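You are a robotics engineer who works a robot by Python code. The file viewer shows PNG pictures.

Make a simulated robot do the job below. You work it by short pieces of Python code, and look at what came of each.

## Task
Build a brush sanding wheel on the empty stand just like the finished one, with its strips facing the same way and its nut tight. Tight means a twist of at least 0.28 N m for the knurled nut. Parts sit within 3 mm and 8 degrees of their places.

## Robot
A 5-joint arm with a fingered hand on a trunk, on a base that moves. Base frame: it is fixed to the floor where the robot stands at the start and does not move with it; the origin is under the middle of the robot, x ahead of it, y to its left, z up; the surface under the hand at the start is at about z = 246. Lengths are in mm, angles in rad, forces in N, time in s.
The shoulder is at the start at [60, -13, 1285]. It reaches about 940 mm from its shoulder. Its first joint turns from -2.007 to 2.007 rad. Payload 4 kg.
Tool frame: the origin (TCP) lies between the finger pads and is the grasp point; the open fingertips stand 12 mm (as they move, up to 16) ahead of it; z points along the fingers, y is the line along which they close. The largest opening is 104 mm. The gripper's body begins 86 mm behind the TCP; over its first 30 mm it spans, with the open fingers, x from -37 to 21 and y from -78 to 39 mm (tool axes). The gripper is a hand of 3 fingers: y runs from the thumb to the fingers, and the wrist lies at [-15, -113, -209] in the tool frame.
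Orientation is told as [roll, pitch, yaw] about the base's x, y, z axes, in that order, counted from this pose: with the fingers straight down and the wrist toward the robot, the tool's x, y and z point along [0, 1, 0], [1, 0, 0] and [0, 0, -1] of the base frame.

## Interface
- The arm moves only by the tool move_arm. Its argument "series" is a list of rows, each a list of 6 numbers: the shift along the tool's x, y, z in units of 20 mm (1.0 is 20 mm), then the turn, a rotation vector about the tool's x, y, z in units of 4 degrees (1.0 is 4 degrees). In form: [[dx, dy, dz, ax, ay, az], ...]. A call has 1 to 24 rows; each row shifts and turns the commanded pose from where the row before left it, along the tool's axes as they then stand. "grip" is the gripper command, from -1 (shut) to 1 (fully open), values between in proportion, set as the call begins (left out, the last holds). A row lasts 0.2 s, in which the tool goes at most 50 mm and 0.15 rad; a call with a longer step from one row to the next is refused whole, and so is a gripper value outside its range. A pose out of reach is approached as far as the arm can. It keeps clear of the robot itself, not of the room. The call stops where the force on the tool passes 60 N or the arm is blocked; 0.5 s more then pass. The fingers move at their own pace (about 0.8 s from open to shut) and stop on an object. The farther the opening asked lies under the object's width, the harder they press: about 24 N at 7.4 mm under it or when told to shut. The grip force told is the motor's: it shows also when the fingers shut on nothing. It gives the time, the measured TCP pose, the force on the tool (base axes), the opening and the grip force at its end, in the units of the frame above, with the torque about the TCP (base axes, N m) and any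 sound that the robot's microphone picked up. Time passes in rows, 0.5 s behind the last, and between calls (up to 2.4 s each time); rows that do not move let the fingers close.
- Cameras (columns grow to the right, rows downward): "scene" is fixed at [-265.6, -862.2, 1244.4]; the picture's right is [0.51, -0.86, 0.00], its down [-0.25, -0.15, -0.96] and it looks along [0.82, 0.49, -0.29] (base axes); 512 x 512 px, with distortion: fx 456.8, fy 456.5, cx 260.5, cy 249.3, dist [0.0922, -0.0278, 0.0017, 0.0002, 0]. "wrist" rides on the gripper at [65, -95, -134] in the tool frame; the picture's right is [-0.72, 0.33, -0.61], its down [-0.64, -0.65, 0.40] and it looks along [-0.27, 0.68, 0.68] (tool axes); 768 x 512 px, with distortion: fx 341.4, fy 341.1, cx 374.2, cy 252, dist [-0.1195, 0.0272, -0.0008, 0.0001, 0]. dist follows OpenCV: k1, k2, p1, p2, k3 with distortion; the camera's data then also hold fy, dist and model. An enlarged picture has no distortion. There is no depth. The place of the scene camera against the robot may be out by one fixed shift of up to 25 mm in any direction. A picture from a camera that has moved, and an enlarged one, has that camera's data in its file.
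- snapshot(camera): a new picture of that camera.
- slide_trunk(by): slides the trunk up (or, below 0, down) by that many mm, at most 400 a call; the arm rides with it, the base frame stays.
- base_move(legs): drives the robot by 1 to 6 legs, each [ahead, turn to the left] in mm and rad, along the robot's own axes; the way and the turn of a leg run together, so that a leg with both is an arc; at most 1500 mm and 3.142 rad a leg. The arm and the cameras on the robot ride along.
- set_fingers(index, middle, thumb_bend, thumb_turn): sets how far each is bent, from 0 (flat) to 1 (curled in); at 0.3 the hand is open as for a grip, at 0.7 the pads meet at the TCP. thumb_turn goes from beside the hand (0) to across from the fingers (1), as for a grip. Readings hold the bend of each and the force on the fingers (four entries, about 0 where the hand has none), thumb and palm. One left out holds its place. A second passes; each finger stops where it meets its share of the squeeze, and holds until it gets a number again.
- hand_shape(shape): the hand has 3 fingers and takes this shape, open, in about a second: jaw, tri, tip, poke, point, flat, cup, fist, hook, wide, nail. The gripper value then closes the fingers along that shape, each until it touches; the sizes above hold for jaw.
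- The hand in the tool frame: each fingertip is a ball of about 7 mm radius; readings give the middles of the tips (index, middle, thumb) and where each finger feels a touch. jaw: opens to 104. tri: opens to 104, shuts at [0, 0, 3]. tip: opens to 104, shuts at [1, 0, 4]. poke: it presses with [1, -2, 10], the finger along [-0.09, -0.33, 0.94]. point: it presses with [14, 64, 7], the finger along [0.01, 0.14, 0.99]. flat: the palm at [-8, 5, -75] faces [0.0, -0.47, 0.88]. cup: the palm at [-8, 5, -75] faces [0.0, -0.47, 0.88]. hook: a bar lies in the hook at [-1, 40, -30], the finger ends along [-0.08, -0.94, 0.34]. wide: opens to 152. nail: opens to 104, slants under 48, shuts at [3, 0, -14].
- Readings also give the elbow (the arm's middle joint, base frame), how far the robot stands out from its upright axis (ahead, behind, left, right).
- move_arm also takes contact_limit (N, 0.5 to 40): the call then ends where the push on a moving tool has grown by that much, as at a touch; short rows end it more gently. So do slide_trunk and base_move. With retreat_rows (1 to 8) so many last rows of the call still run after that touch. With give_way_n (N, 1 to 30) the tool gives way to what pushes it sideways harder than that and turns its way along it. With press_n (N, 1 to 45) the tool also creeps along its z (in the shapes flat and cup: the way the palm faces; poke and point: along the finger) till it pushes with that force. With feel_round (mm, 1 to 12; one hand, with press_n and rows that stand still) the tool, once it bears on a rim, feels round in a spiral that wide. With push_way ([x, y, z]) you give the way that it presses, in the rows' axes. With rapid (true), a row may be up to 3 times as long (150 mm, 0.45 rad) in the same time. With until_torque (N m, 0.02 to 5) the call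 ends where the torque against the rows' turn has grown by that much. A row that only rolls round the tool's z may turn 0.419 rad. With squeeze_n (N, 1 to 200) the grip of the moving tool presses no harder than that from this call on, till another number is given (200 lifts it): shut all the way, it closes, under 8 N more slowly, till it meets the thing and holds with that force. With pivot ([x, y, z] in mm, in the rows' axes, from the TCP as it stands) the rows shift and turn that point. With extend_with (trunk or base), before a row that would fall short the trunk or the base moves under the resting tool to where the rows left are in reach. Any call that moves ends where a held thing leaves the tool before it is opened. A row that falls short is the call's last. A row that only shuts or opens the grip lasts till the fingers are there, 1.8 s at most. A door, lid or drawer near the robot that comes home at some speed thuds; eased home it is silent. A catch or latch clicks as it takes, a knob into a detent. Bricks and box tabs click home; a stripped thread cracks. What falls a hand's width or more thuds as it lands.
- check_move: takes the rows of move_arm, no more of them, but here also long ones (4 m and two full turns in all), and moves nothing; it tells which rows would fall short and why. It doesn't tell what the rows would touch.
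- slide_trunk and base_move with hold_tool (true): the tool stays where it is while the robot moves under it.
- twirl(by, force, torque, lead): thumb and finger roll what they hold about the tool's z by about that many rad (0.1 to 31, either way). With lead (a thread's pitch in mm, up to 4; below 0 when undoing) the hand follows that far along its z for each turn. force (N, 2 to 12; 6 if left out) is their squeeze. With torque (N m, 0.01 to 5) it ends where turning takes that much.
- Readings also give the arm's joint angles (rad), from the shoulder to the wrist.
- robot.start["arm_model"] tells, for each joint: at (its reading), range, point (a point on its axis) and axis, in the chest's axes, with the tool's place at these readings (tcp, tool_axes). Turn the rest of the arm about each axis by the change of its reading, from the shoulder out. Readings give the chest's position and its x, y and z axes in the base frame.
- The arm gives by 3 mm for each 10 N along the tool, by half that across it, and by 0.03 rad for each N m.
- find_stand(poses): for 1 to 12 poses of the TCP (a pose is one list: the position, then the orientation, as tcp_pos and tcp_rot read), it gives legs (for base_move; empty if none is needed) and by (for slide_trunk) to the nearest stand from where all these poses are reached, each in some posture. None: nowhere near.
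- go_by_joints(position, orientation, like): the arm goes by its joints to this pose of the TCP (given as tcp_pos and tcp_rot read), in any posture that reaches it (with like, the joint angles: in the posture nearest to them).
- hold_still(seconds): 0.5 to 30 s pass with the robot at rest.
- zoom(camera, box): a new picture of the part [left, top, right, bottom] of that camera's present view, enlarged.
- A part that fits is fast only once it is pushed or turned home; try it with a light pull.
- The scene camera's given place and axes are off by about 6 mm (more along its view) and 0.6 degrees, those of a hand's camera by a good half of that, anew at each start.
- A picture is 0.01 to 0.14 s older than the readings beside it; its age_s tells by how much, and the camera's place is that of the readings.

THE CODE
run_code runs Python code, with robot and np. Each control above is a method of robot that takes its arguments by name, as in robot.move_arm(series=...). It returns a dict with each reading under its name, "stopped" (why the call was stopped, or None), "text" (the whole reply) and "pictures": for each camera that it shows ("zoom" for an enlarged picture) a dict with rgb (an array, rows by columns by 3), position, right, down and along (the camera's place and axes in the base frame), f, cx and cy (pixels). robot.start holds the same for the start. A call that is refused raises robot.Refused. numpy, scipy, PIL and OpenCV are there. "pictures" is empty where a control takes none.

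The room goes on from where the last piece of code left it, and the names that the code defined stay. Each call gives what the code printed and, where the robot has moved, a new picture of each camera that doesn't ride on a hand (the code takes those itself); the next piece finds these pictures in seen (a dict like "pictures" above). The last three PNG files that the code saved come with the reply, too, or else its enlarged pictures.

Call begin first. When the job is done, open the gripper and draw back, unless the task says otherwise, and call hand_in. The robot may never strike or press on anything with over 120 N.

Request:
begin()

```text
The code runs in /workdir/runs/start0.
time_s: 0.0
tcp_pos: [348.7, 28.1, 614.3]
tcp_rot: [0.186, -0.988, -0.074]
contact_force: [0.3, -0.4, -0.9]
moment: [-0.03, -0.01, 0.01]
gripper_width: 103.6
gripper_force: 0.0
shape: jaw
bend: [0.3, 0.3, 0.3, 0.97]
finger forces: [0.0, 0.0, 0.1, 0.0, 0.0, 0.0]
fingertips: [[5.8, 58.1, 3.2], [-10.9, 59.1, 4.2], [0.2, -59.4, 2.1]]
joint angles: [-0.073, 2.588, 0.0, 0.918, 0.0, -2.007, 0.101]
elbow: [206.3, -1.3, 977.9]
trunk travel left (down, up): [-798.0, 192.0]
robot x, y, heading: [-0.5, -14.6, -0.0]
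stands out: [396.0, 286.0, 326.0, 326.0]
chest position: [-0.5, -13.2, 1285.2]
chest axes: [[1.0, 0.0002, 0.0], [-0.0002, 1.0, -0.0001], [0.0, 0.0001, 1.0]]
at 0 s; pictures: scene
```

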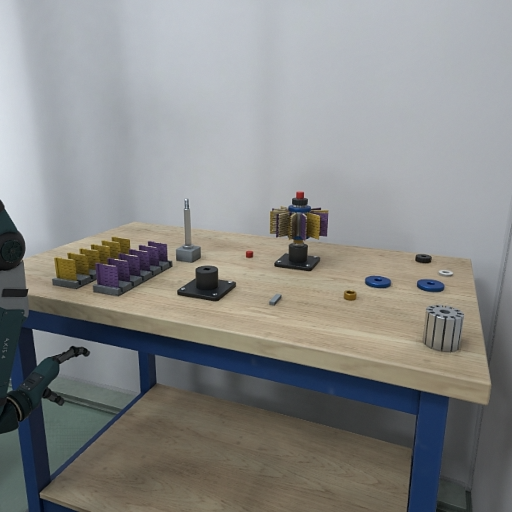

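```python
from PIL import Image
import json
print({k:(v if k!='pictures' else list(v.keys())) for k,v in robot.start.items() if k!='text'})
def save(p,name):
    Image.fromarray(np.asarray(p['rgb']).astype(np.uint8)).save(name)
for i,b in enumerate([[255,180,345,275],[40,190,240,310],[330,240,480,360]]):
    r=robot.zoom(camera='scene',box=b)
    p=r['pictures']['zoom']
    print({k:v for k,v in p.items() if k!='rgb'},p['rgb'].shape)
    save(p,f'z{i}.png')
```

```text
{'stopped': None, 'time_s': 0.0, 'tcp_pos': [348.7, 28.1, 614.3], 'tcp_rot': [0.186, -0.988, -0.074], 'contact_force': [0.3, -0.4, -0.9], 'moment': [-0.03, -0.01, 0.01], 'gripper_width': 103.6, 'gripper_force': 0.0, 'shape': 'jaw', 'bend': [0.3, 0.3, 0.3, 0.97], 'finger forces': [0.0, 0.0, 0.1, 0.0, 0.0, 0.0], 'fingertips': [[5.8, 58.1, 3.2], [-10.9, 59.1, 4.2], [0.2, -59.4, 2.1]], 'joint angles': [-0.073, 2.588, 0.0, 0.918, 0.0, -2.007, 0.101], 'elbow': [206.3, -1.3, 977.9], 'trunk travel left (down, up)': [-798.0, 192.0], 'robot x, y, heading': [-0.5, -14.6, -0.0], 'stands out': [396.0, 286.0, 326.0, 326.0], 'chest position': [-0.5, -13.2, 1285.2], 'chest axes': [[1.0, 0.0002, 0.0], [-0.0002, 1.0, -0.0001], [0.0, 0.0001, 1.0]], 'pictures': ['scene', 'wrist'], 'arm_model': {'at': [-0.07418, 2.58885, 0.0, 0.91822, 0.0, -2.00748, 0.10193], 'range': [[-1.95477, 1.95477], [-0.31416, 2.70526], [0.0, 0.0], [0.03491, 2.56563], [0.0, 0.0], [-2.00713, 2.00713], [-3.00197, 3.00197]], 'point': [[60.0, -0.1, -99.9], [60.0, -0.1, 0.1], [113.3, 3.9, -86.6], [206.0, 10.8, -308.4], [200.3, 10.3, -427.7], [114.4, 4.0, -653.0], [184.0, 9.2, -648.0]], 'axis': [[0.0, 0.0001, -1.0], [-0.074, 0.9973, 0.0001], [0.0, 0.0, 0.0], [-0.074, 0.9973, 0.0001], [0.0, 0.0, 0.0], [-0.074, 0.9973, 0.0001], [0.9947, 0.0739, 0.0713]], 'slides':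 [False, False, False, False, False, False, False], 'tcp': [349.6, 40.1, -669.7], 'tool_axes': [[-0.0809, 0.9915, 0.1016], [0.5482, -0.0409, 0.8354], [0.8324, 0.1233, -0.5402]]}}
{'position': array([-265.6, -862.2, 1244.4]), 'right': array([ 0.5147, -0.8574,  0.    ]), 'down': array([-0.2488, -0.1494, -0.957 ]), 'along': array([ 0.8205,  0.4925, -0.2902]), 'f': 2463.1, 'cx': 43.7, 'cy': 373.2, 'age_s': 0.102} (512, 512, 3)
{'position': array([-265.6, -862.2, 1244.4]), 'right': array([ 0.5147, -0.8574,  0.    ]), 'down': array([-0.2488, -0.1494, -0.957 ]), 'along': array([ 0.8205,  0.4925, -0.2902]), 'f': 1193.3, 'cx': 565.3, 'cy': 254.2, 'age_s': 0.102} (512, 512, 3)
{'position': array([-265.6, -862.2, 1244.4]), 'right': array([ 0.5147, -0.8574,  0.    ]), 'down': array([-0.2488, -0.1494, -0.957 ]), 'along': array([ 0.8205,  0.4925, -0.2902]), 'f': 1597.6, 'cx': -241.1, 'cy': 80.1, 'age_s': 0.102} (512, 512, 3)
at 0 s; pictures: z0.png, z1.png, z2.png
```

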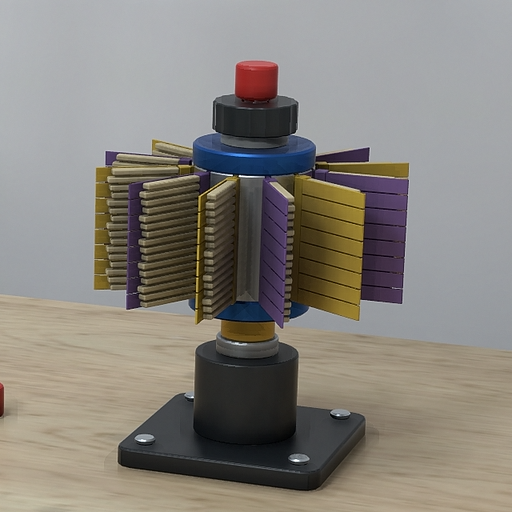

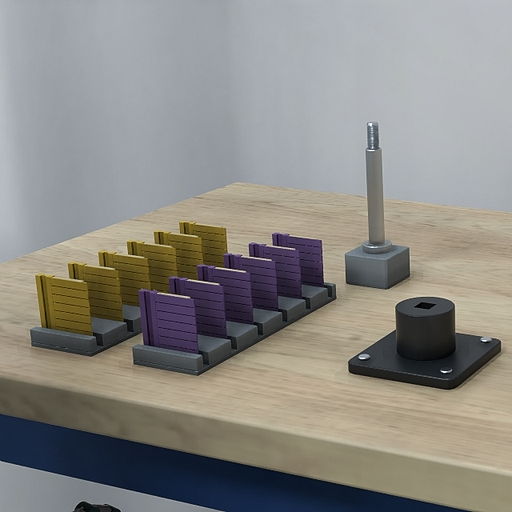

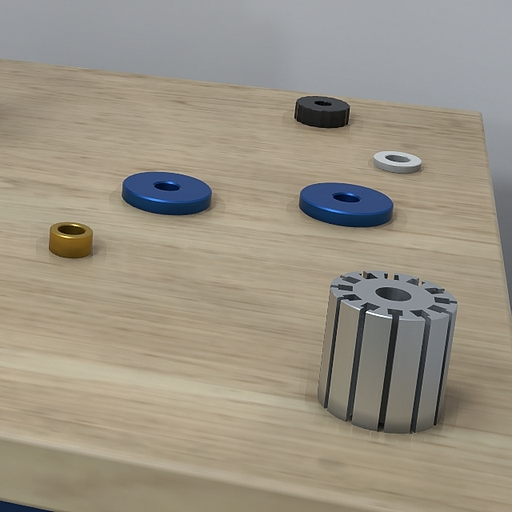

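```python
for i,b in enumerate([[160,190,245,275],[230,235,315,320],[405,285,490,370]]):
    r=robot.zoom(camera='scene',box=b)
    p=r['pictures']['zoom']
    save(p,f'z{i}.png')
```

```text
at 0 s; pictures: z0.png, z1.png, z2.png
```

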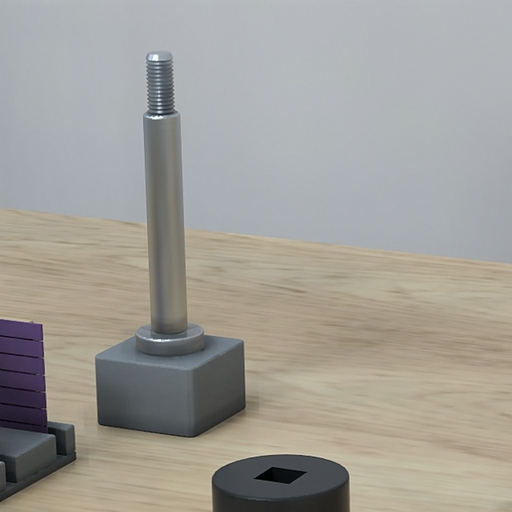

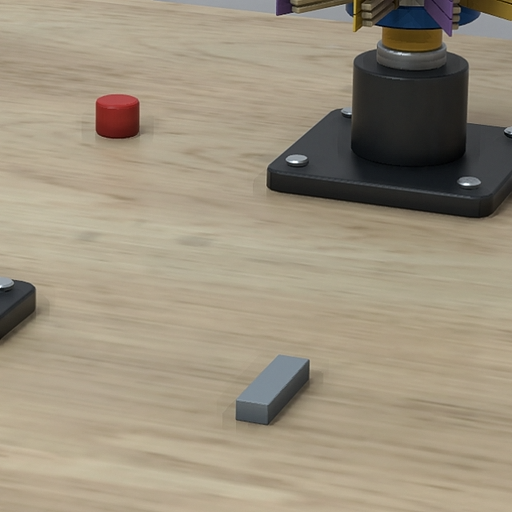

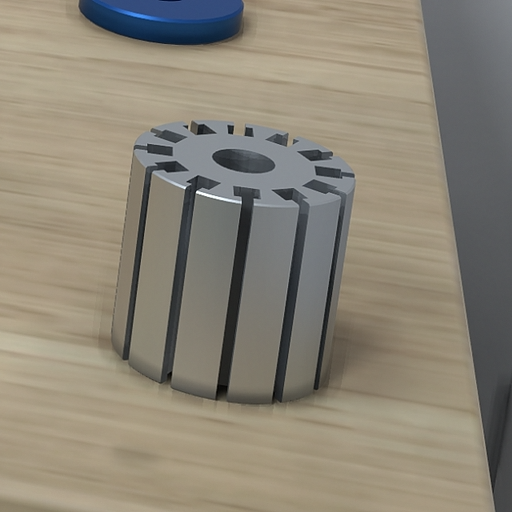

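```python
for i,b in enumerate([[45,225,130,310],[90,225,175,310]]):
    r=robot.zoom(camera='scene',box=b)
    p=r['pictures']['zoom']
    save(p,f'z{i}.png')
r=robot.snapshot(camera='wrist'); save(r['pictures']['wrist'],'w.png')
print({k:v for k,v in r['pictures']['wrist'].items() if k!='rgb'})
print(r.keys())
print(r['text'])
```

```text
{'position': array([181.6,  79. , 616.7]), 'right': array([-0.2736, -0.802 ,  0.5309]), 'down': array([ 0.0308, -0.559 , -0.8286]), 'along': array([ 0.9614, -0.2104,  0.1776]), 'f': 341.4, 'cx': 374.2, 'cy': 252.0, 'fy': 341.1, 'dist': array([-1.195e-01,  2.720e-02, -8.000e-04,  1.000e-04,  0.000e+00]), 'model': 'radial', 'age_s': 0.043}
dict_keys(['stopped', 'text', 'taken', 'pictures'])
taken
at 0 s; pictures: z0.png, z1.png, w.png
```

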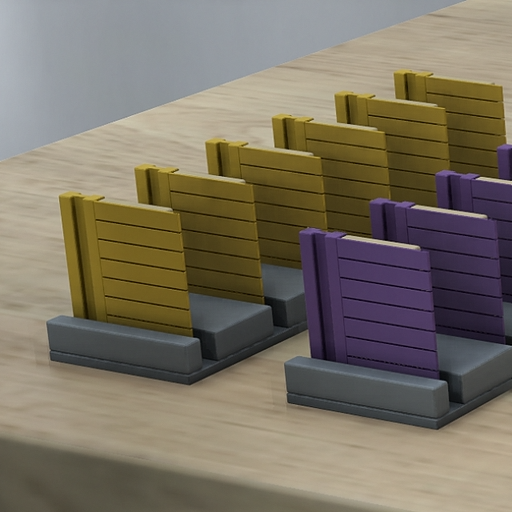

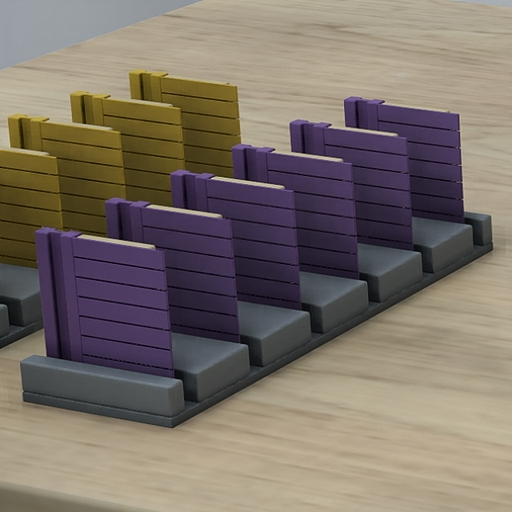

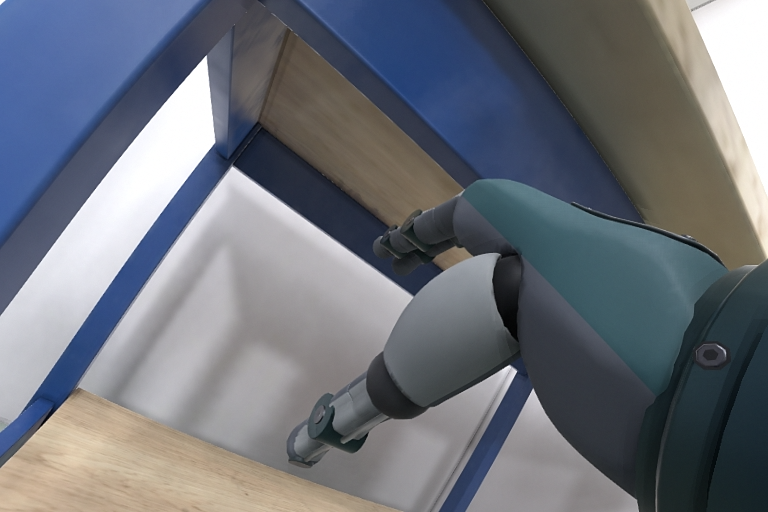

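```python
import cv2
from scipy.spatial.transform import Rotation as Rot
from scipy.optimize import least_squares
np.set_printoptions(precision=3,suppress=True,linewidth=160)
R0=np.array([[0,1,0],[1,0,0],[0,0,-1.]]).T
def rpy2R(r): return Rot.from_euler('xyz',r).as_matrix()@R0
def R2rpy(R): return Rot.from_matrix(R@R0.T).as_euler('xyz')
S=robot.start; AM=S['arm_model']
print(rpy2R(S['tcp_rot']).T, np.array(AM['tool_axes']))
Rt0=np.array(AM['tool_axes']).T
print('roll axis in tool',Rt0.T@np.array(AM['axis'][6]), 'wrist in tool', Rt0.T@(np.array(AM['point'][5])-AM['tcp']), Rt0.T@(np.array(AM['point'][6])-AM['tcp']))
def fk(q):
    R=np.eye(3); t=np.zeros(3); pts=[]
    for i in range(7):
        a=np.array(AM['axis'][i]); p=np.array(AM['point'][i])
        pts.append(R@p+t)
        if np.linalg.norm(a)<.5: continue
        Ri=Rot.from_rotvec(a/np.linalg.norm(a)*(q[i]-AM['at'][i])).as_matrix()
        t=R@(p-Ri@p)+t; R=R@Ri
    return R@np.array(AM['tcp'])+t, R@Rt0, pts
p,R,pts=fk([0,0,0,0,0,0,0]); print(p,R.T,np.array(pts))
SC=S['pictures']['scene']
print({k:v for k,v in SC.items() if k!='rgb'})
def ray(P,u,v):
    fy=P.get('fy',P['f'])
    if 'dist' in P:
        K=np.array([[P['f'],0,P['cx']],[0,fy,P['cy']],[0,0,1]])
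        x,y=cv2.undistortPointsIter(np.array([[[u,v]]],float),K,np.array(P['dist']),None,None,(3,100,1e-10))[0,0]
    else: x,y=(u-P['cx'])/P['f'],(v-P['cy'])/fy
    d=np.array(P['along'])+x*np.array(P['right'])+y*np.array(P['down'])
    return np.array(P['position']),d/np.linalg.norm(d)
def onz(P,u,v,z):
    o,d=ray(P,u,v); return o+d*(z-o[2])/d[2]
def proj(P,X):
    X=np.atleast_2d(X)-P['position']
    c=np.stack([X@P['right'],X@P['down'],X@P['along']],1)
    x=c[:,0]/c[:,2]; y=c[:,1]/c[:,2]
    if 'dist' in P:
        k1,k2,p1,p2,k3=P['dist']; r2=x*x+y*y; s=1+k1*r2+k2*r2**2+k3*r2**3
        x,y=x*s+2*p1*x*y+p2*(r2+2*x*x), y*s+p1*(r2+2*y*y)+2*p2*x*y
    return np.stack([P['f']*x+P['cx'],P.get('fy',P['f'])*y+P['cy']],1)
print('shelf',onz(SC,42,494,246),onz(SC,157,385,246))
for z in (800,850,900):
    print(z,[onz(SC,*uv,z) for uv in [(490,385),(22,290),(137,222),(474,259),(207,289),(298,262)]])
```

```text
[[-0.081  0.991  0.102]
 [ 0.549 -0.041  0.835]
 [ 0.832  0.124 -0.541]] [[-0.081  0.992  0.102]
 [ 0.548 -0.041  0.835]
 [ 0.832  0.123 -0.54 ]]
roll axis in tool [0.    0.602 0.799] wrist in tool [ -15.069 -113.509 -209.253] [ -15.036  -71.39  -153.378]
[ 95.251  14.882 929.634] [[ 0.     1.     0.   ]
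 [-0.799  0.     0.602]
 [ 0.602 -0.     0.799]] [[ 60.     -0.1   -99.9  ]
 [ 60.001  -0.1     0.1  ]
 [ 60.031  -0.074 101.952]
 [ 97.368  -0.103 339.527]
 [ 60.075  -0.199 452.993]
 [ 59.998  -0.172 694.195]
 [ 59.977  -0.143 764.168]]
{'position': array([-265.6, -862.2, 1244.4]), 'right': array([ 0.515, -0.857,  0.   ]), 'down': array([-0.249, -0.149, -0.957]), 'along': array([ 0.821,  0.492, -0.29 ]), 'f': 456.8, 'cx': 260.5, 'cy': 249.3, 'fy': 456.5, 'dist': array([ 0.092, -0.028,  0.002,  0.   ,  0.   ]), 'model': 'radial', 'age_s': 0.102}
shelf [315.044 170.877 246.   ] [840.49  258.057 246.   ]
800 [array([ 519.131, -838.352,  800.   ]), array([372.862, 230.078, 800.   ]), array([1062.652,  532.102,  800.   ]), array([1242.714, -724.497,  800.   ]), array([ 614.087, -171.871,  800.   ]), array([ 934.942, -275.791,  800.   ])]
850 [array([ 430.84 , -841.035,  850.   ]), array([301.028, 107.184, 850.   ]), array([913.209, 375.227, 850.   ]), array([1073.012, -739.99 ,  850.   ]), array([ 515.112, -249.541,  850.   ]), array([ 799.867, -341.768,  850.   ])]
900 [array([ 342.549, -843.718,  900.   ]), array([229.194, -15.709, 900.   ]), array([763.766, 218.352, 900.   ]), array([ 903.31 , -755.483,  900.   ]), array([ 416.137, -327.211,  900.   ]), array([ 664.793, -407.746,  900.   ])]
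at 0 s; pictures: none, as the robot has not moved
```

```python
def brief(r):
    print('t',r['time_s'],'stop',r['stopped'],'pos',r['tcp_pos'],'rot',r['tcp_rot'],'F',r['contact_force'],'M',r['moment'],'w',r['gripper_width'],'gf',r['gripper_force'],'q',r['joint angles'],'base',r['robot x, y, heading'])
r=robot.base_move(legs=[[-300,0]]); print(r['text'])
```

```text
time_s: 2.1
tcp_pos: [50.5, 27.1, 616.1]
tcp_rot: [0.186, -0.988, -0.075]
contact_force: [-0.7, 0.2, 0.3]
moment: [0.0, 0.02, 0.0]
gripper_width: 103.6
gripper_force: 0.0
shape: jaw
bend: [0.3, 0.3, 0.3, 0.97]
finger forces: [0.1, 0.0, 0.0, 0.1, 0.0, 0.1]
fingertips: [[5.8, 58.1, 3.2], [-10.9, 59.1, 4.2], [0.2, -59.4, 2.1]]
joint angles: [-0.073, 2.588, 0.0, 0.918, 0.0, -2.007, 0.101]
elbow: [-97.1, -2.4, 974.8]
trunk travel left (down, up): [-798.0, 192.0]
robot x, y, heading: [-300.3, -13.8, -0.001]
stands out: [397.0, 286.0, 326.0, 326.0]
chest position: [-301.1, -13.0, 1285.1]
chest axes: [[1.0, 0.0001, -0.0007], [-0.0001, 1.0, -0.0001], [0.0007, 0.0001, 1.0]]
at 2 s; pictures: scene
```

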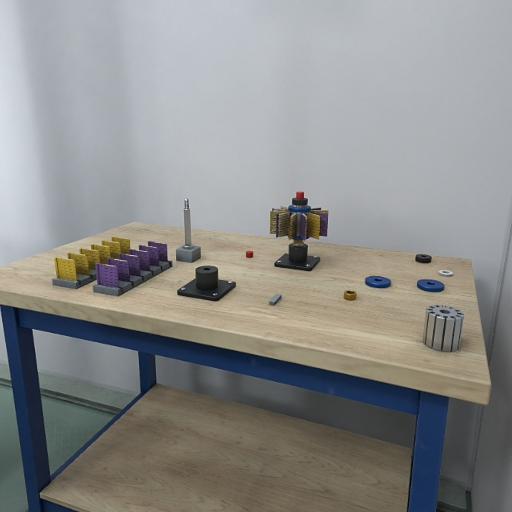

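```python
RNG=np.array(AM['range']); ACT=[0,1,3,5,6]
def chest(r): return np.array(r['chest position']),np.array(r['chest axes']).T
def ik(pc,Rc,q0):
    def f(x):
        q=np.zeros(7); q[ACT]=x
        p,R,_=fk(q)
        return np.r_[p-pc,200*Rot.from_matrix(R@Rc.T).as_rotvec()]
    s=least_squares(f,np.clip(np.array(q0)[ACT],RNG[ACT,0]+1e-3,RNG[ACT,1]-1e-3),bounds=(RNG[ACT,0],RNG[ACT,1]))
    q=np.zeros(7); q[ACT]=s.x
    return q,s.fun
for zc in (-350,-450,-550,-600):
  for x in (350,450,550,650,750,800):
    q,e=ik(np.array([x,15,zc]),R0,[0,1.5,0,1.2,0,-.3,0]); print(zc,x,q[ACT],round(np.linalg.norm(e),1))
r=robot.slide_trunk(by=120); brief(r)
r=robot.go_by_joints(position=[130,1,1080],orientation=[0,0,0]); brief(r)
```

```text
-350 350 [-0.002  0.812  2.566 -0.776 -0.004] 37.8
-350 450 [-0.     0.778  2.436 -0.718 -0.   ] 0.0
-350 550 [-0.     0.831  2.13  -0.464 -0.   ] 0.0
-350 650 [-0.     0.948  1.773 -0.225 -0.   ] 0.0
-350 750 [-0.     1.133  1.324  0.039 -0.   ] 0.0
-350 800 [-0.     1.27   1.021  0.205 -0.   ] 0.0
-450 350 [-0.     1.224  2.473 -1.202 -0.   ] 0.0
-450 450 [-0.     1.124  2.251 -0.879 -0.   ] 0.0
-450 550 [-0.     1.128  1.967 -0.599 -0.   ] 0.0
-450 650 [-0.     1.211  1.615 -0.33  -0.   ] 0.0
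-450 750 [-0.     1.383  1.14  -0.027 -0.   ] 0.0
-450 800 [-0.     1.543  0.772  0.181 -0.   ] 0.0
-550 350 [ 0.     1.532  2.193 -1.229 -0.   ] 0.0
-550 450 [-0.     1.432  1.997 -0.933 -0.   ] 0.0
-550 550 [-0.     1.42   1.727 -0.651 -0.   ] 0.0
-550 650 [-0.     1.493  1.365 -0.362 -0.   ] 0.0
-550 750 [-0.     1.702  0.787  0.006 -0.   ] 0.0
-550 800 [0.    1.969 0.215 0.279 0.001] 12.8
-600 350 [ 0.     1.67   2.034 -1.208 -0.   ] 0.0
-600 450 [-0.     1.578  1.845 -0.927 -0.   ] 0.0
-600 550 [-0.     1.567  1.576 -0.647 -0.   ] 0.0
-600 650 [-0.     1.647  1.193 -0.344 -0.   ] 0.0
-600 750 [-0.     1.987  0.351  0.158 -0.   ] 0.0
-600 800 [0.001 2.041 0.215 0.163 0.003] 35.6
t 4.1 stop None pos [49.1, 26.8, 734.2] rot [0.185, -0.987, -0.073] F [-0.4, 0.2, 0.7] M [-0.01, 0.0, -0.01] w 103.6 gf 0.0 q [-0.073, 2.59, 0.0, 0.915, 0.0, -2.007, 0.101] base [-300.2, -13.8, -0.001]
t 8.2 stop None pos [130.2, 1.3, 1080.7] rot [-0.003, -0.001, 0.001] F [1.3, 0.4, 0.1] M [0.0, 0.0, 0.01] w 104.0 gf 0.1 q [0.002, 0.677, 0.0, 2.527, 0.0, -0.707, -0.003] base [-300.2, -13.8, -0.001]
at 8 s; pictures: scene
```

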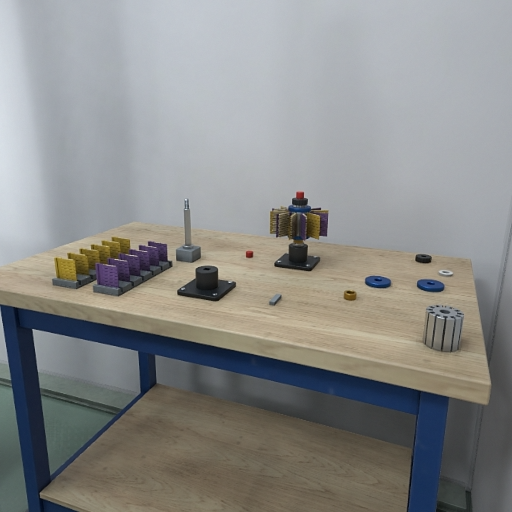

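```python
LOG=[]
last=r
def snap(name='w.png',cam='wrist'):
    P=robot.snapshot(camera=cam)['pictures'][cam]
    P['tcp']=np.array(last['tcp_pos']);P['R']=rpy2R(last['tcp_rot'])
    LOG.append(P)
    if name: save(P,name)
    return P
P=snap(); print({k:v for k,v in P.items() if k!='rgb'})
```

```text
{'position': array([  35.3,   67.2, 1217.1]), 'right': array([ 0.328, -0.718,  0.614]), 'down': array([-0.652, -0.642, -0.403]), 'along': array([ 0.684, -0.269, -0.678]), 'f': 341.4, 'cx': 374.2, 'cy': 252.0, 'fy': 341.1, 'dist': array([-0.119,  0.027, -0.001,  0.   ,  0.   ]), 'model': 'radial', 'age_s': 0.014, 'tcp': array([ 130.2,    1.3, 1080.7]), 'R': array([[-0.001,  1.   ,  0.001],
       [ 1.   ,  0.001, -0.003],
       [-0.003,  0.001, -1.   ]])}
at 8 s; pictures: w.png
```

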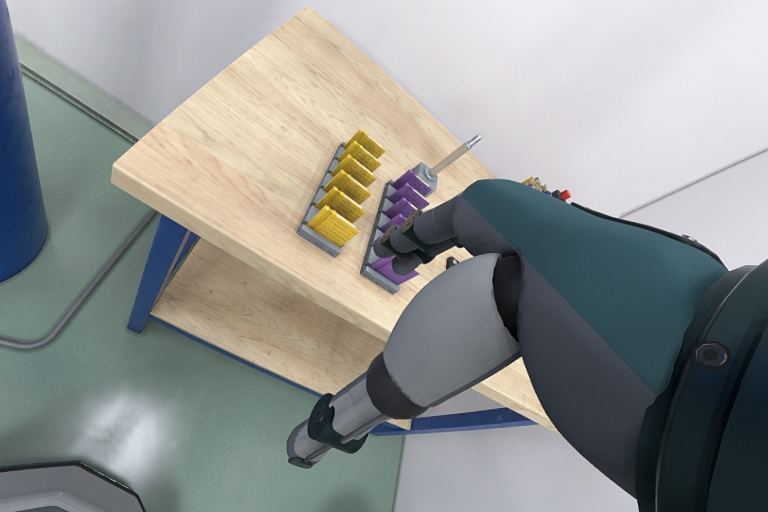

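```python
def tri(obs):
    A=np.zeros((3,3));b=np.zeros(3);rs=[]
    for P,u,v in obs:
        o,d=ray(P,u,v);M=np.eye(3)-np.outer(d,d);A+=M;b+=M@o;rs.append((o,M))
    X=np.linalg.solve(A,b)
    return X,[round(float(np.linalg.norm(M@(X-o))),2) for o,M in rs]
print('tip',tri([(SC,186.5,198.5),(P,479,136)]))
print('far corner',tri([(SC,137,222),(P,309,8)]))
print('red',tri([(SC,300,192),(P,570,193)]))
def ortho(P,z,x0,x1,y0,y1,s=1.0):
    # image up = +x, left=+y
    xs=np.arange(x1,x0,-1/s); ys=np.arange(y1,y0,-1/s)
    X,Y=np.meshgrid(xs,ys,indexing='ij')
    W=np.stack([X.ravel(),Y.ravel(),np.full(X.size,z)],1)
    uv=proj(P,W).reshape(X.shape+(2,)).astype(np.float32)
    return cv2.remap(np.asarray(P['rgb']).astype(np.uint8),uv[...,0],uv[...,1],cv2.INTER_CUBIC)
```

```text
tip (array([ 639.103,  -93.933, 1019.488]), [7.19, 7.19])
far corner (array([876.229, 341.986, 852.731]), [9.32, 9.32])
red (array([ 765.305, -358.828, 1045.826]), [2.67, 2.67])
at 8 s; pictures: none, as the robot has not moved
```

```python
zt=857
print('wrist corners',onz(P,113,164,zt),onz(P,309,8,zt),onz(P,385,328,zt))
print('scene',[onz(SC,*uv,zt) for uv in [(490,385),(0,289),(137,222),(474,259)]])
SC=seen['scene']
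a=ortho(SC,zt,200,1150,-900,450,0.7); b=ortho(P,zt,200,1150,-900,450,0.7)
Image.fromarray(np.vstack([a,b])).save('o.png')
```

```text
wrist corners [234.521 236.052 857.   ] [843.97  333.969 857.   ] [ 298.83  -142.161  857.   ]
scene [array([ 418.48 , -841.411,  857.   ]), array([270.966, 136.997, 857.   ]), array([892.287, 353.265, 857.   ]), array([1049.254, -742.159,  857.   ])]
at 8 s; pictures: o.png
```

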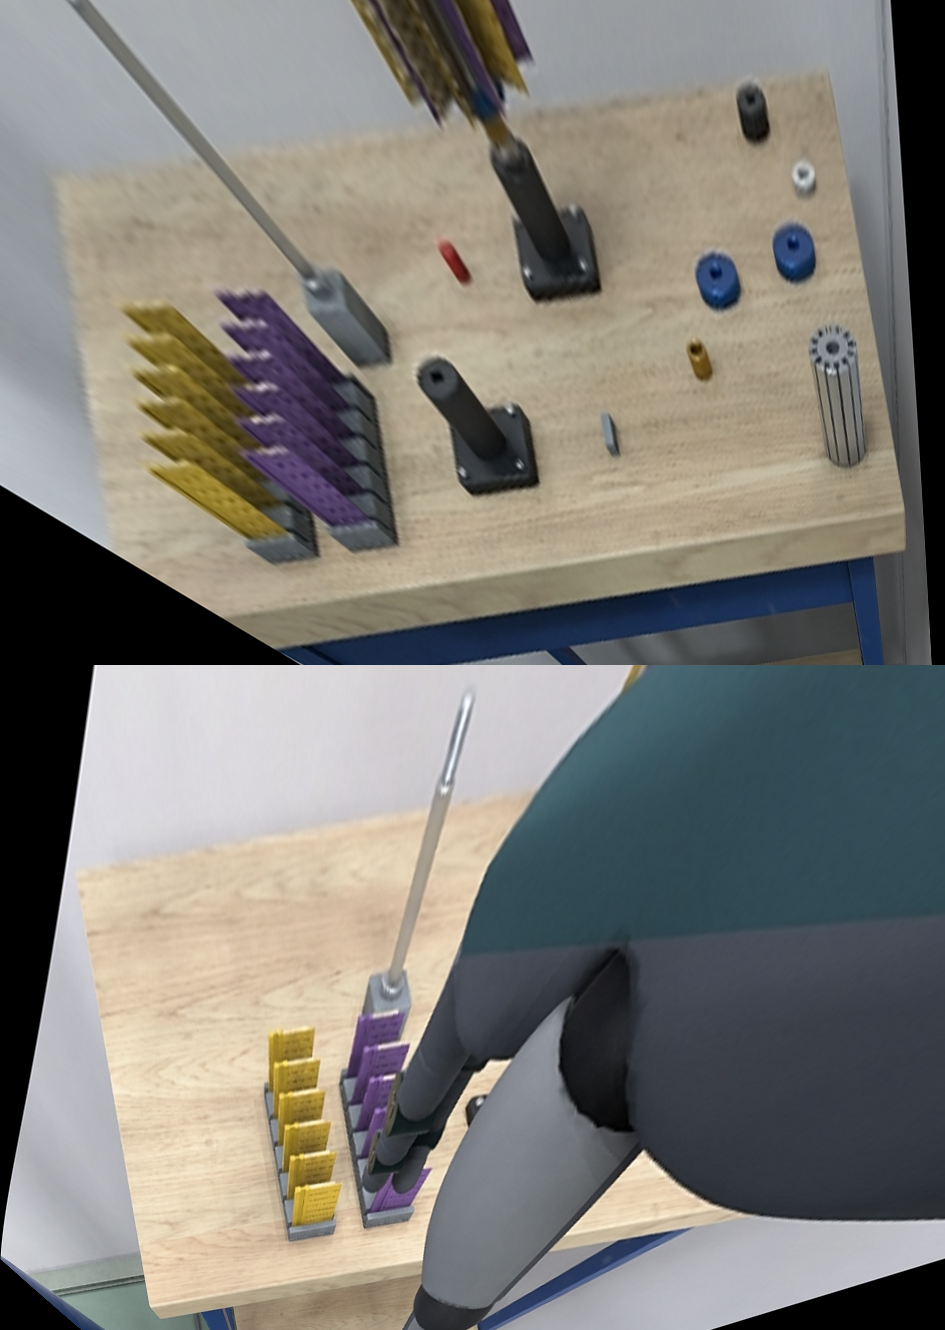

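```python
import time; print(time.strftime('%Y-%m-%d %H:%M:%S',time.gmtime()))
def do(fn,quiet=False,**kw):
    global last
    r=getattr(robot,fn)(**kw)
    if 'tcp_pos' in r: last=r
    if not quiet: brief(r)
    return r
def pose(): return np.array(last['tcp_pos']),rpy2R(last['tcp_rot'])
def j1pt():
    c,A=chest(last); return c+A@np.array([60,-0.1,0])
def yawfor(p,j=None):
    d=np.array(p[:2])-(j1pt() if j is None else j)[:2]
    return np.arctan2(d[1],d[0])-np.arcsin(15.0/np.linalg.norm(d))
def Rfor(p,pitch=0): return rpy2R([0,pitch,yawfor(p)])
def rows_to(poses,start=None):
    p,R=pose() if start is None else start
    rows=[]
    for p2,R2 in poses:
        rows.append(list(np.r_[R.T@(np.array(p2)-p)/20, Rot.from_matrix(R.T@R2).as_rotvec()/np.radians(4)]))
        p,R=np.array(p2),R2
    return [[float(x) for x in w] for w in rows]
def modelerr():
    c,A=chest(last); p,R,_=fk(last['joint angles']); pm,Rm=pose()
    return c+A@p-pm, Rot.from_matrix(A@R@Rm.T).as_rotvec()
print(modelerr())
j=j1pt(); tgt=np.array([j[0]+420*np.cos(-1.3),j[1]+420*np.sin(-1.3),1150])
r=do('go_by_joints',position=tgt.tolist(),orientation=[0,-0.3,float(yawfor(tgt))])
print(modelerr())
P=snap()
```

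```text
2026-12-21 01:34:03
(array([-0.207, -0.634, -1.395]), array([ 0.001,  0.002, -0.001]))
Traceback (most recent call last):
  File "code10", line 28, in <module>
    r=do('go_by_joints',position=tgt.tolist(),orientation=[0,-0.3,float(yawfor(tgt))])
  File "code10", line 5, in do
    r=getattr(robot,fn)(**kw)
Refused: it found no way there; nothing moved
at 8 s; pictures: scene
```

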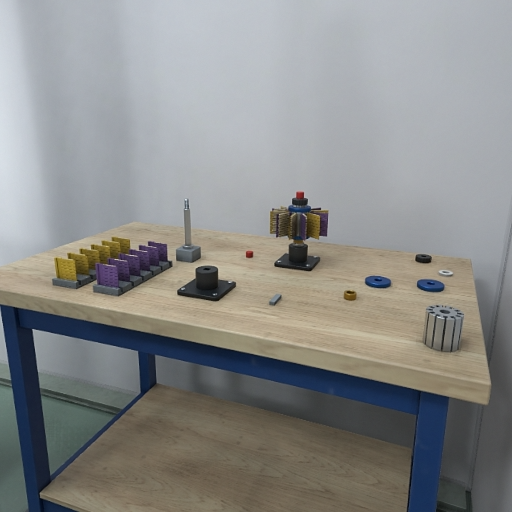

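```python
def curpitch():
    return R2rpy(pose()[1])[1]
def path(tgt,pitch=0,step=25,arc=False,astep=0.07,start=None,p0pitch=None):
    p0=pose()[0] if start is None else start; tgt=np.array(tgt,float); a0=curpitch() if p0pitch is None else p0pitch
    j=j1pt()
    dy=abs((yawfor(tgt)-yawfor(p0)+np.pi)%(2*np.pi)-np.pi)
    L=np.linalg.norm(tgt-p0)
    if arc: L=max(L,dy*max(np.linalg.norm((tgt-j)[:2]),np.linalg.norm((p0-j)[:2])))
    n=int(max(1,np.ceil(L/step),np.ceil(np.hypot(dy,pitch-a0)/astep)))
    out=[]
    for i in range(1,n+1):
        s=i/n
        if arc:
            d0=(p0-j)[:2]; d1=(tgt-j)[:2]; t0=np.arctan2(d0[1],d0[0]); t1=np.arctan2(d1[1],d1[0]); t1=t0+(t1-t0+np.pi)%(2*np.pi)-np.pi
            rr=np.linalg.norm(d0)*(1-s)+np.linalg.norm(d1)*s; t=t0*(1-s)+t1*s
            p=np.array([j[0]+rr*np.cos(t),j[1]+rr*np.sin(t),p0[2]*(1-s)+tgt[2]*s])
        else: p=p0*(1-s)+tgt*s
        out.append((p,Rfor(p,a0*(1-s)+pitch*s)))
    return out
def run(poses,quiet=False,**kw):
    rows=rows_to(poses)
    for i in range(0,len(rows),24):
        r=do('move_arm',quiet=True,series=rows[i:i+24],**kw)
        if r['stopped']: break
    if not quiet: brief(r)
    return r
def go(tgt,pitch=0,step=25,arc=False,quiet=False,**kw):
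    return run(path(tgt,pitch,step,arc),quiet=quiet,**kw)
tgt=np.array([j[0]+460*np.cos(-1.3),j[1]+460*np.sin(-1.3),1130]); print(tgt)
r=go(tgt,-0.2,arc=True); print(r['text'][:200]); print(r['pictures'].keys())
print(modelerr())
P=snap()
```

```text
[-117.151 -456.831 1130.   ]
t 13.9 stop None pos [-118.1, -456.8, 1127.6] rot [-0.002, -0.201, -1.333] F [0.5, -0.1, -0.4] M [0.02, -0.02, 0.0] w 104.0 gf 0.1 q [1.332, 0.625, 0.0, 2.402, 0.0, -0.733, 0.0] base [-300.2, -13.8, -0.001]
time_s: 13.9
tcp_pos: [-118.1, -456.8, 1127.6]
tcp_rot: [-0.002, -0.201, -1.333]
contact_force: [0.5, -0.1, -0.4]
moment: [0.02, -0.02, 0.0]
gripper_width: 104.0
gripper_force: 0.1
shape: jaw
bend: [0
dict_keys([])
(array([ 0.613,  0.636, -0.167]), array([-0.   , -0.003,  0.001]))
at 14 s; pictures: scene, w.png
```

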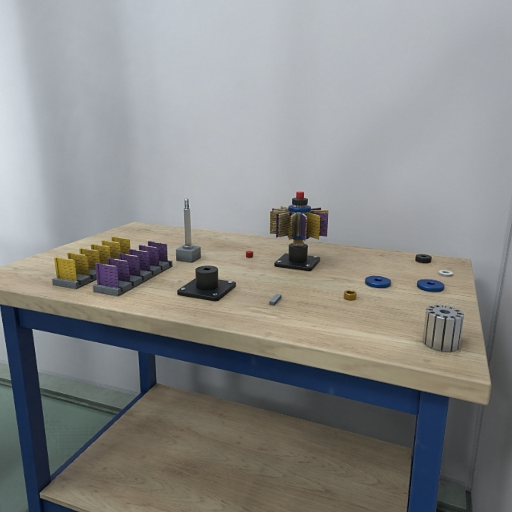

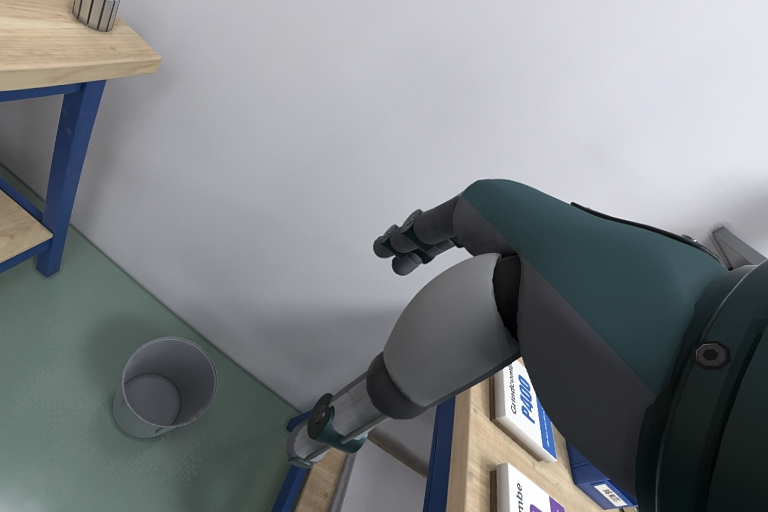

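```python
print('bin',onz(P,148,405,0),onz(P,169,383,280),'wall',onz(P,75,228,0),onz(P,290,405,0),'leg',onz(P,48,272,0),'corner',onz(P,160,58,857))
print('side table',onz(P,455,400,857),onz(P,447,505,857))
tgt=np.array([j[0]+460*np.cos(-1.85),j[1]+460*np.sin(-1.85),1130])
r=go(tgt,0.15,arc=True)
P2=snap('w2.png')
a=ortho(P,0,-1000,600,-1400,200,0.4);b=ortho(P2,0,-1000,600,-1400,200,0.4)
Image.fromarray(np.hstack([a,b])).save('o.png')
```

```text
bin [ -54.734 -713.661    0.   ] [ -53.03  -696.964  280.   ] wall [ 589.979 -903.578    0.   ] [ -418.955 -1077.317     0.   ] leg [ 474.217 -748.003    0.   ] corner [ 406.753 -814.571  857.   ]
side table [-445.859 -810.355  857.   ] [-481.262 -623.14   857.   ]
t 16.6 stop None pos [-365.4, -455.6, 1128.8] rot [0.002, 0.156, -1.878] F [-1.0, -0.1, 0.6] M [0.03, -0.01, 0.02] w 104.0 gf 0.1 q [1.878, 0.571, 0.0, 2.194, 0.0, -0.115, 0.0] base [-300.2, -13.8, -0.001]
at 17 s; pictures: scene, w2.png, o.png
```

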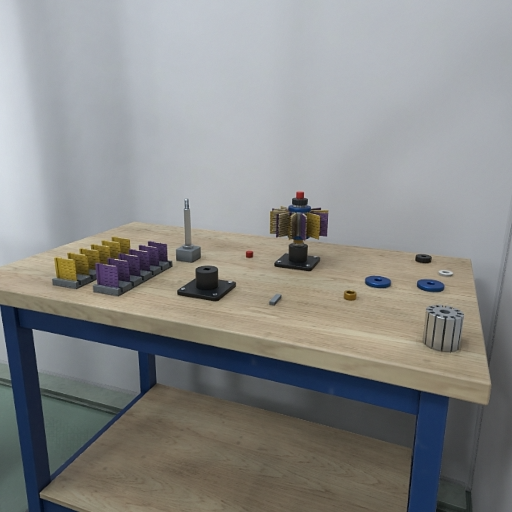

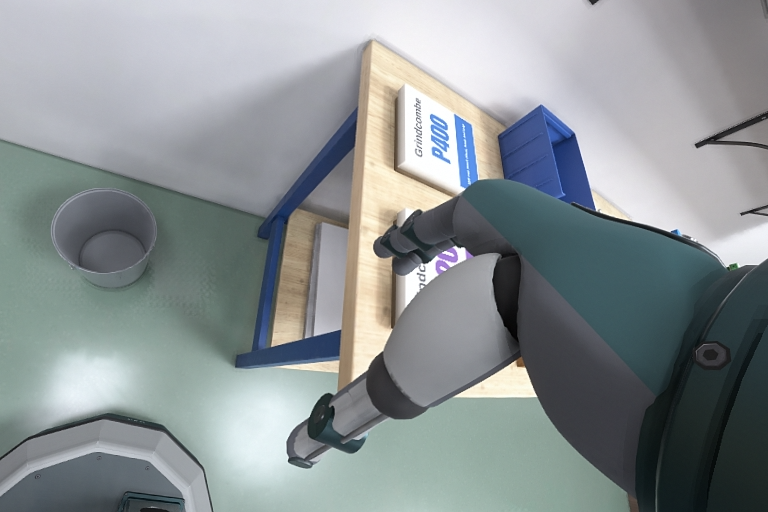

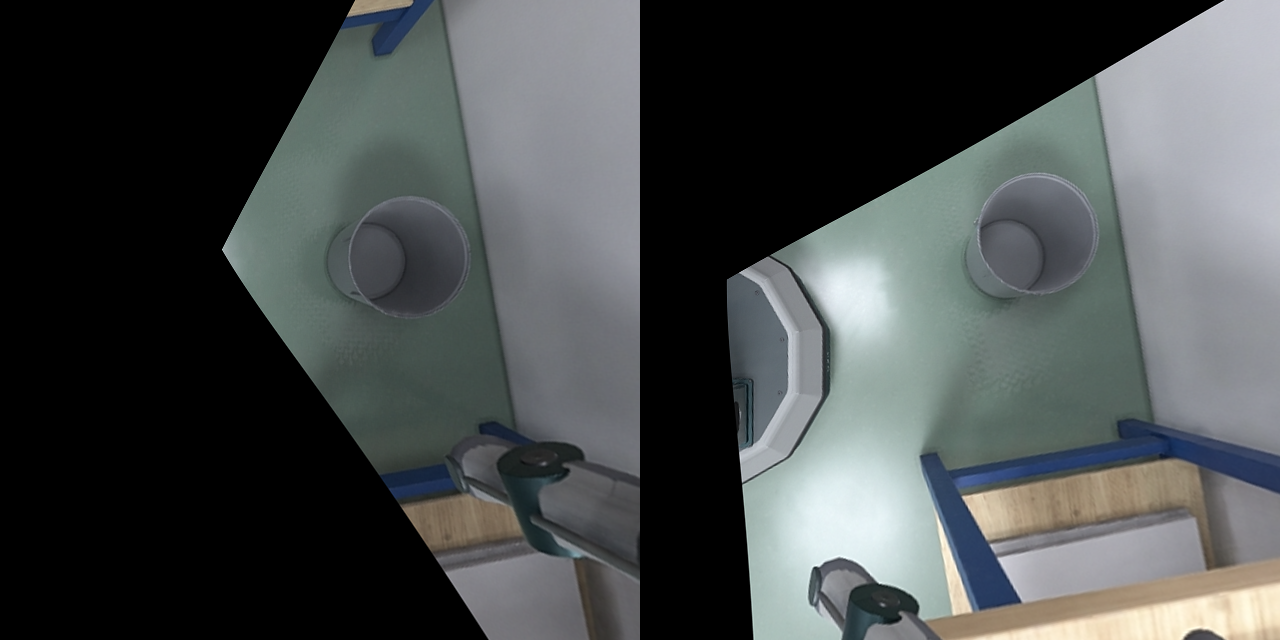

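```python
TY=0.161
U=np.array([np.cos(TY),np.sin(TY)]);V=np.array([-np.sin(TY),np.cos(TY)])
def uv(p): return np.array([U@np.array(p)[:2],V@np.array(p)[:2]])
def xy(u,v,z=None):
    p=u*U+v*V
    return p if z is None else np.r_[p,z]
def wrap(a): return (a+np.pi)%(2*np.pi)-np.pi
def bpose(): return np.array(last['robot x, y, heading'])
tgt=np.array([j[0]+440*np.cos(0.6),j[1]+440*np.sin(0.6),1150])
r=go(tgt,0.0,arc=True)
b=bpose(); t=xy(-95,-100); d=t-b[:2]; h=np.arctan2(d[1],d[0])
r=do('base_move',legs=[[0,float(wrap(h-b[2]))],[float(np.linalg.norm(d)),0]])
b=bpose()
r=do('base_move',legs=[[0,float(wrap(TY-np.pi/2-b[2]))]])
print(uv(bpose()),last['stands out'])
P=snap()
```

```text
t 26.6 stop None pos [125.3, 233.3, 1148.4] rot [-0.001, 0.001, 0.563] F [-0.4, 0.1, 0.2] M [-0.02, -0.03, 0.01] w 104.0 gf 0.0 q [-0.56, 0.482, 0.0, 2.37, 0.0, -0.354, -0.002] base [-300.2, -13.8, -0.001]
t 30.0 stop None pos [413.8, -63.1, 1149.3] rot [-0.002, 0.003, 0.142] F [-0.4, -0.6, 1.1] M [0.01, 0.02, -0.01] w 104.0 gf 0.1 q [-0.56, 0.483, 0.0, 2.37, 0.0, -0.354, -0.003] base [-77.6, -115.7, -0.42]
t 33.1 stop None pos [231.4, -495.8, 1148.6] rot [-0.002, 0.001, -0.855] F [0.1, -0.5, -0.3] M [-0.05, 0.01, 0.01] w 104.0 gf 0.0 q [-0.56, 0.483, 0.0, 2.37, 0.0, -0.354, -0.003] base [-76.1, -114.6, -1.422]
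[ -93.487 -100.919] [500.0, 286.0, 326.0, 326.0]
at 33 s; pictures: scene, w.png
```

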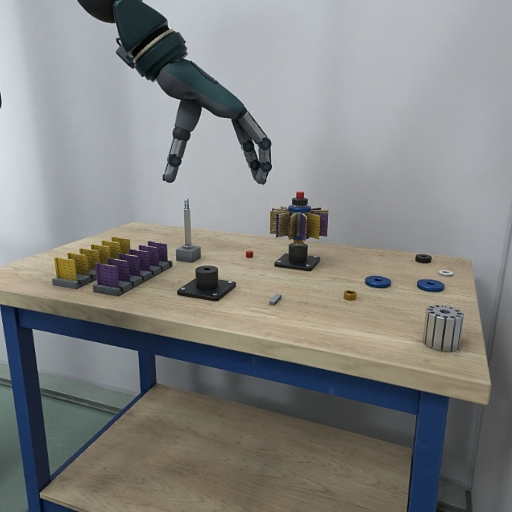

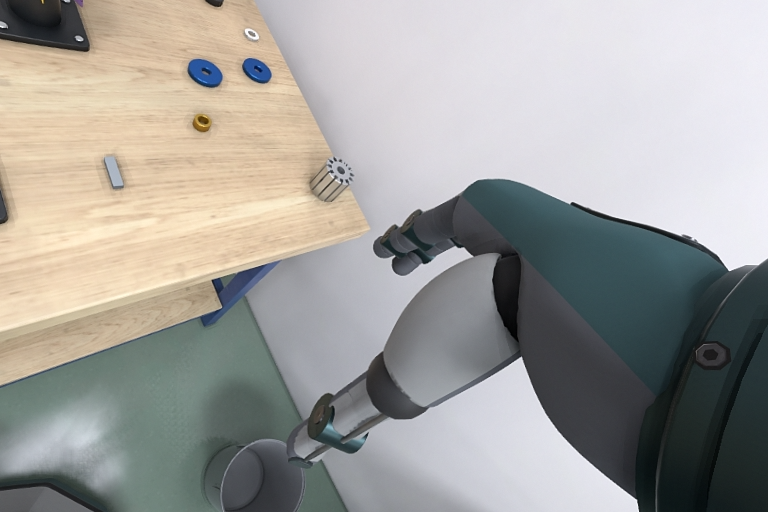

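```python
PS0=np.pi-np.arctan2(0.602,0.799)
def ikp(pos,pitch=0,q7=0,q0=None):
    c,A=chest(last); pc=A.T@(np.array(pos)-c)
    q0=np.array(last['joint angles'] if q0 is None else q0)
    def mk(x): return np.array([x[0],x[1],0,x[2],0,PS0+pitch-x[1]-x[2],q7])
    s=least_squares(lambda x:fk(mk(x))[0]-pc,np.clip(q0[[0,1,3]],RNG[[0,1,3],0]+1e-3,RNG[[0,1,3],1]-1e-3),bounds=(RNG[[0,1,3],0],RNG[[0,1,3],1]))
    return mk(s.x),np.linalg.norm(s.fun)
def fkw(q):
    c,A=chest(last); p,R,_=fk(q); return c+A@p,A@R
def gog(pos,pitch=0,q7=0,step=25,quiet=False,**kw):
    q0=np.array(last['joint angles']); p0=pose()[0]; pos=np.array(pos,float)
    a0=q0[1]+q0[3]+q0[5]-PS0
    q1,e=ikp(pos,pitch,q7)
    assert e<1 and abs(q1[5])<2.0,(q1,e)
    ang=np.linalg.norm(Rot.from_matrix(fkw(q1)[1]@pose()[1].T).as_rotvec())
    n=int(max(1,np.ceil(np.linalg.norm(pos-p0)/step),np.ceil(max(ang,abs(q7-q0[6]))/0.07)))
    poses=[];q=q0
    for i in range(1,n+1):
        s=i/n; p=p0*(1-s)+pos*s
        q,e=ikp(p,a0*(1-s)+pitch*s,q0[6]*(1-s)+q7*s,q)
        poses.append((p,fkw(q)[1]))
    return run(poses,quiet=quiet,**kw)
CAL=[P]
SCZ=[]
def zoomat(cam,X,half=43,name=None):
    Pv=SC if cam=='scene' else camnow()
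    u,v=proj(Pv,X)[0]
    W,H=(512,512) if cam=='scene' else (768,512)
    u=np.clip(u,half,W-half);v=np.clip(v,half,H-half)
    Z=robot.zoom(camera=cam,box=[int(round(u-half)),int(round(v-half)),int(round(u+half)),int(round(v+half))])['pictures']['zoom']
    Z['tcp'],Z['R']=pose(); Z['cam']=cam; Z['tips']=np.array(last['fingertips'])
    if name: save(Z,name)
    return Z
def camnow():
    p,R=pose(); P0=LOG[0]
    T=R@P0['R'].T
    C={k:P0[k] for k in ('f','fy','cx','cy','dist')}
    C['position']=p+T@(P0['position']-P0['tcp'])
    for k in ('right','down','along'): C[k]=T@P0[k]
    return C
for (u_,v_,z_,pi_,q7_) in [(330,-560,1120,0,0),(450,-680,1120,0,0),(480,-620,1130,0.25,0.3),(480,-480,1130,0.3,-0.4),(400,-420,1110,0,0),(520,-450,1130,0,0.5)]:
    r=gog(xy(u_,v_,z_),pi_,q7_); do('hold_still',quiet=True,seconds=0.5); print(modelerr())
    CAL.append(snap(None))
def montage(Ps,name,cols=2,s=1.0):
    ims=[np.asarray(p['rgb'] if isinstance(p,dict) else p).astype(np.uint8) for p in Ps]
    ims=[cv2.resize(i,None,fx=s,fy=s,interpolation=cv2.INTER_AREA) if s!=1 else i for i in ims]
    h=max(i.shape[0] for i in ims);w=max(i.shape[1] for i in ims)
    rows=int(np.ceil(len(ims)/cols)); out=np.zeros((rows*h,cols*w,3),np.uint8)
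    for k,i in enumerate(ims): out[(k//cols)*h:(k//cols)*h+i.shape[0],(k%cols)*w:(k%cols)*w+i.shape[1]]=i
    Image.fromarray(out).save(name)
montage(CAL[1:],'m.png',2,0.75)
```

```text
t 35.2 stop None pos [414.5, -499.0, 1120.9] rot [0.0, 0.004, -0.619] F [0.2, -0.5, -0.7] M [0.03, 0.02, 0.0] w 104.0 gf 0.1 q [-0.796, 0.777, 0.0, 1.854, 0.0, -0.129, -0.002] base [-76.1, -114.6, -1.422]
(array([-0.446, -1.069,  0.271]), array([ 0.   , -0.   , -0.001]))
t 37.6 stop None pos [554.2, -599.0, 1121.6] rot [-0.002, 0.004, -0.619] F [0.2, -0.2, 0.2] M [-0.03, -0.01, 0.01] w 104.0 gf 0.0 q [-0.794, 1.176, 0.0, 0.997, 0.0, 0.328, -0.002] base [-76.1, -114.6, -1.42]
(array([-1.649, -0.93 , -0.387]), array([ 0.001, -0.   , -0.002]))
t 39.7 stop None pos [571.9, -536.4, 1129.7] rot [0.12, 0.263, -0.801] F [-0.6, -0.1, -0.3] M [0.0, -0.04, -0.01] w 104.0 gf 0.1 q [-0.867, 1.253, 0.0, 0.754, 0.0, 0.735, 0.304] base [-76.1, -114.6, -1.422]
(array([-0.462,  0.87 ,  0.005]), array([0.002, 0.001, 0.001]))
t 43.3 stop None pos [551.0, -396.4, 1130.1] rot [-0.142, 0.318, -0.013] F [0.8, 0.4, -0.9] M [0.04, 0.0, -0.02] w 104.0 gf 0.1 q [-1.07, 1.018, 0.0, 1.208, 0.0, 0.565, -0.398] base [-76.1, -114.6, -1.422]
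(array([-0.563,  0.242, -0.049]), array([-0.001, -0.001, -0.001]))
t 46.5 stop None pos [460.3, -350.6, 1111.2] rot [-0.005, 0.0, -0.348] F [0.1, 0.6, -0.3] M [0.01, 0.01, -0.01] w 104.0 gf 0.0 q [-1.065, 0.757, 0.0, 1.948, 0.0, -0.208, -0.005] base [-76.1, -114.6, -1.422]
(array([-0.476, -0.03 , -0.784]), array([ 0.003, -0.002, -0.001]))
t 49.1 stop None pos [585.6, -360.8, 1129.8] rot [0.296, 0.065, -0.722] F [-0.6, -0.3, 0.0] M [-0.02, 0.02, 0.02] w 104.0 gf 0.0 q [-1.093, 0.941, 0.0, 1.482, 0.0, 0.075, 0.506] base [-76.1, -114.6, -1.422]
(array([1.139, 0.509, 0.048]), array([ 0.001, -0.001, -0.001]))
at 50 s; pictures: scene, m.png
```

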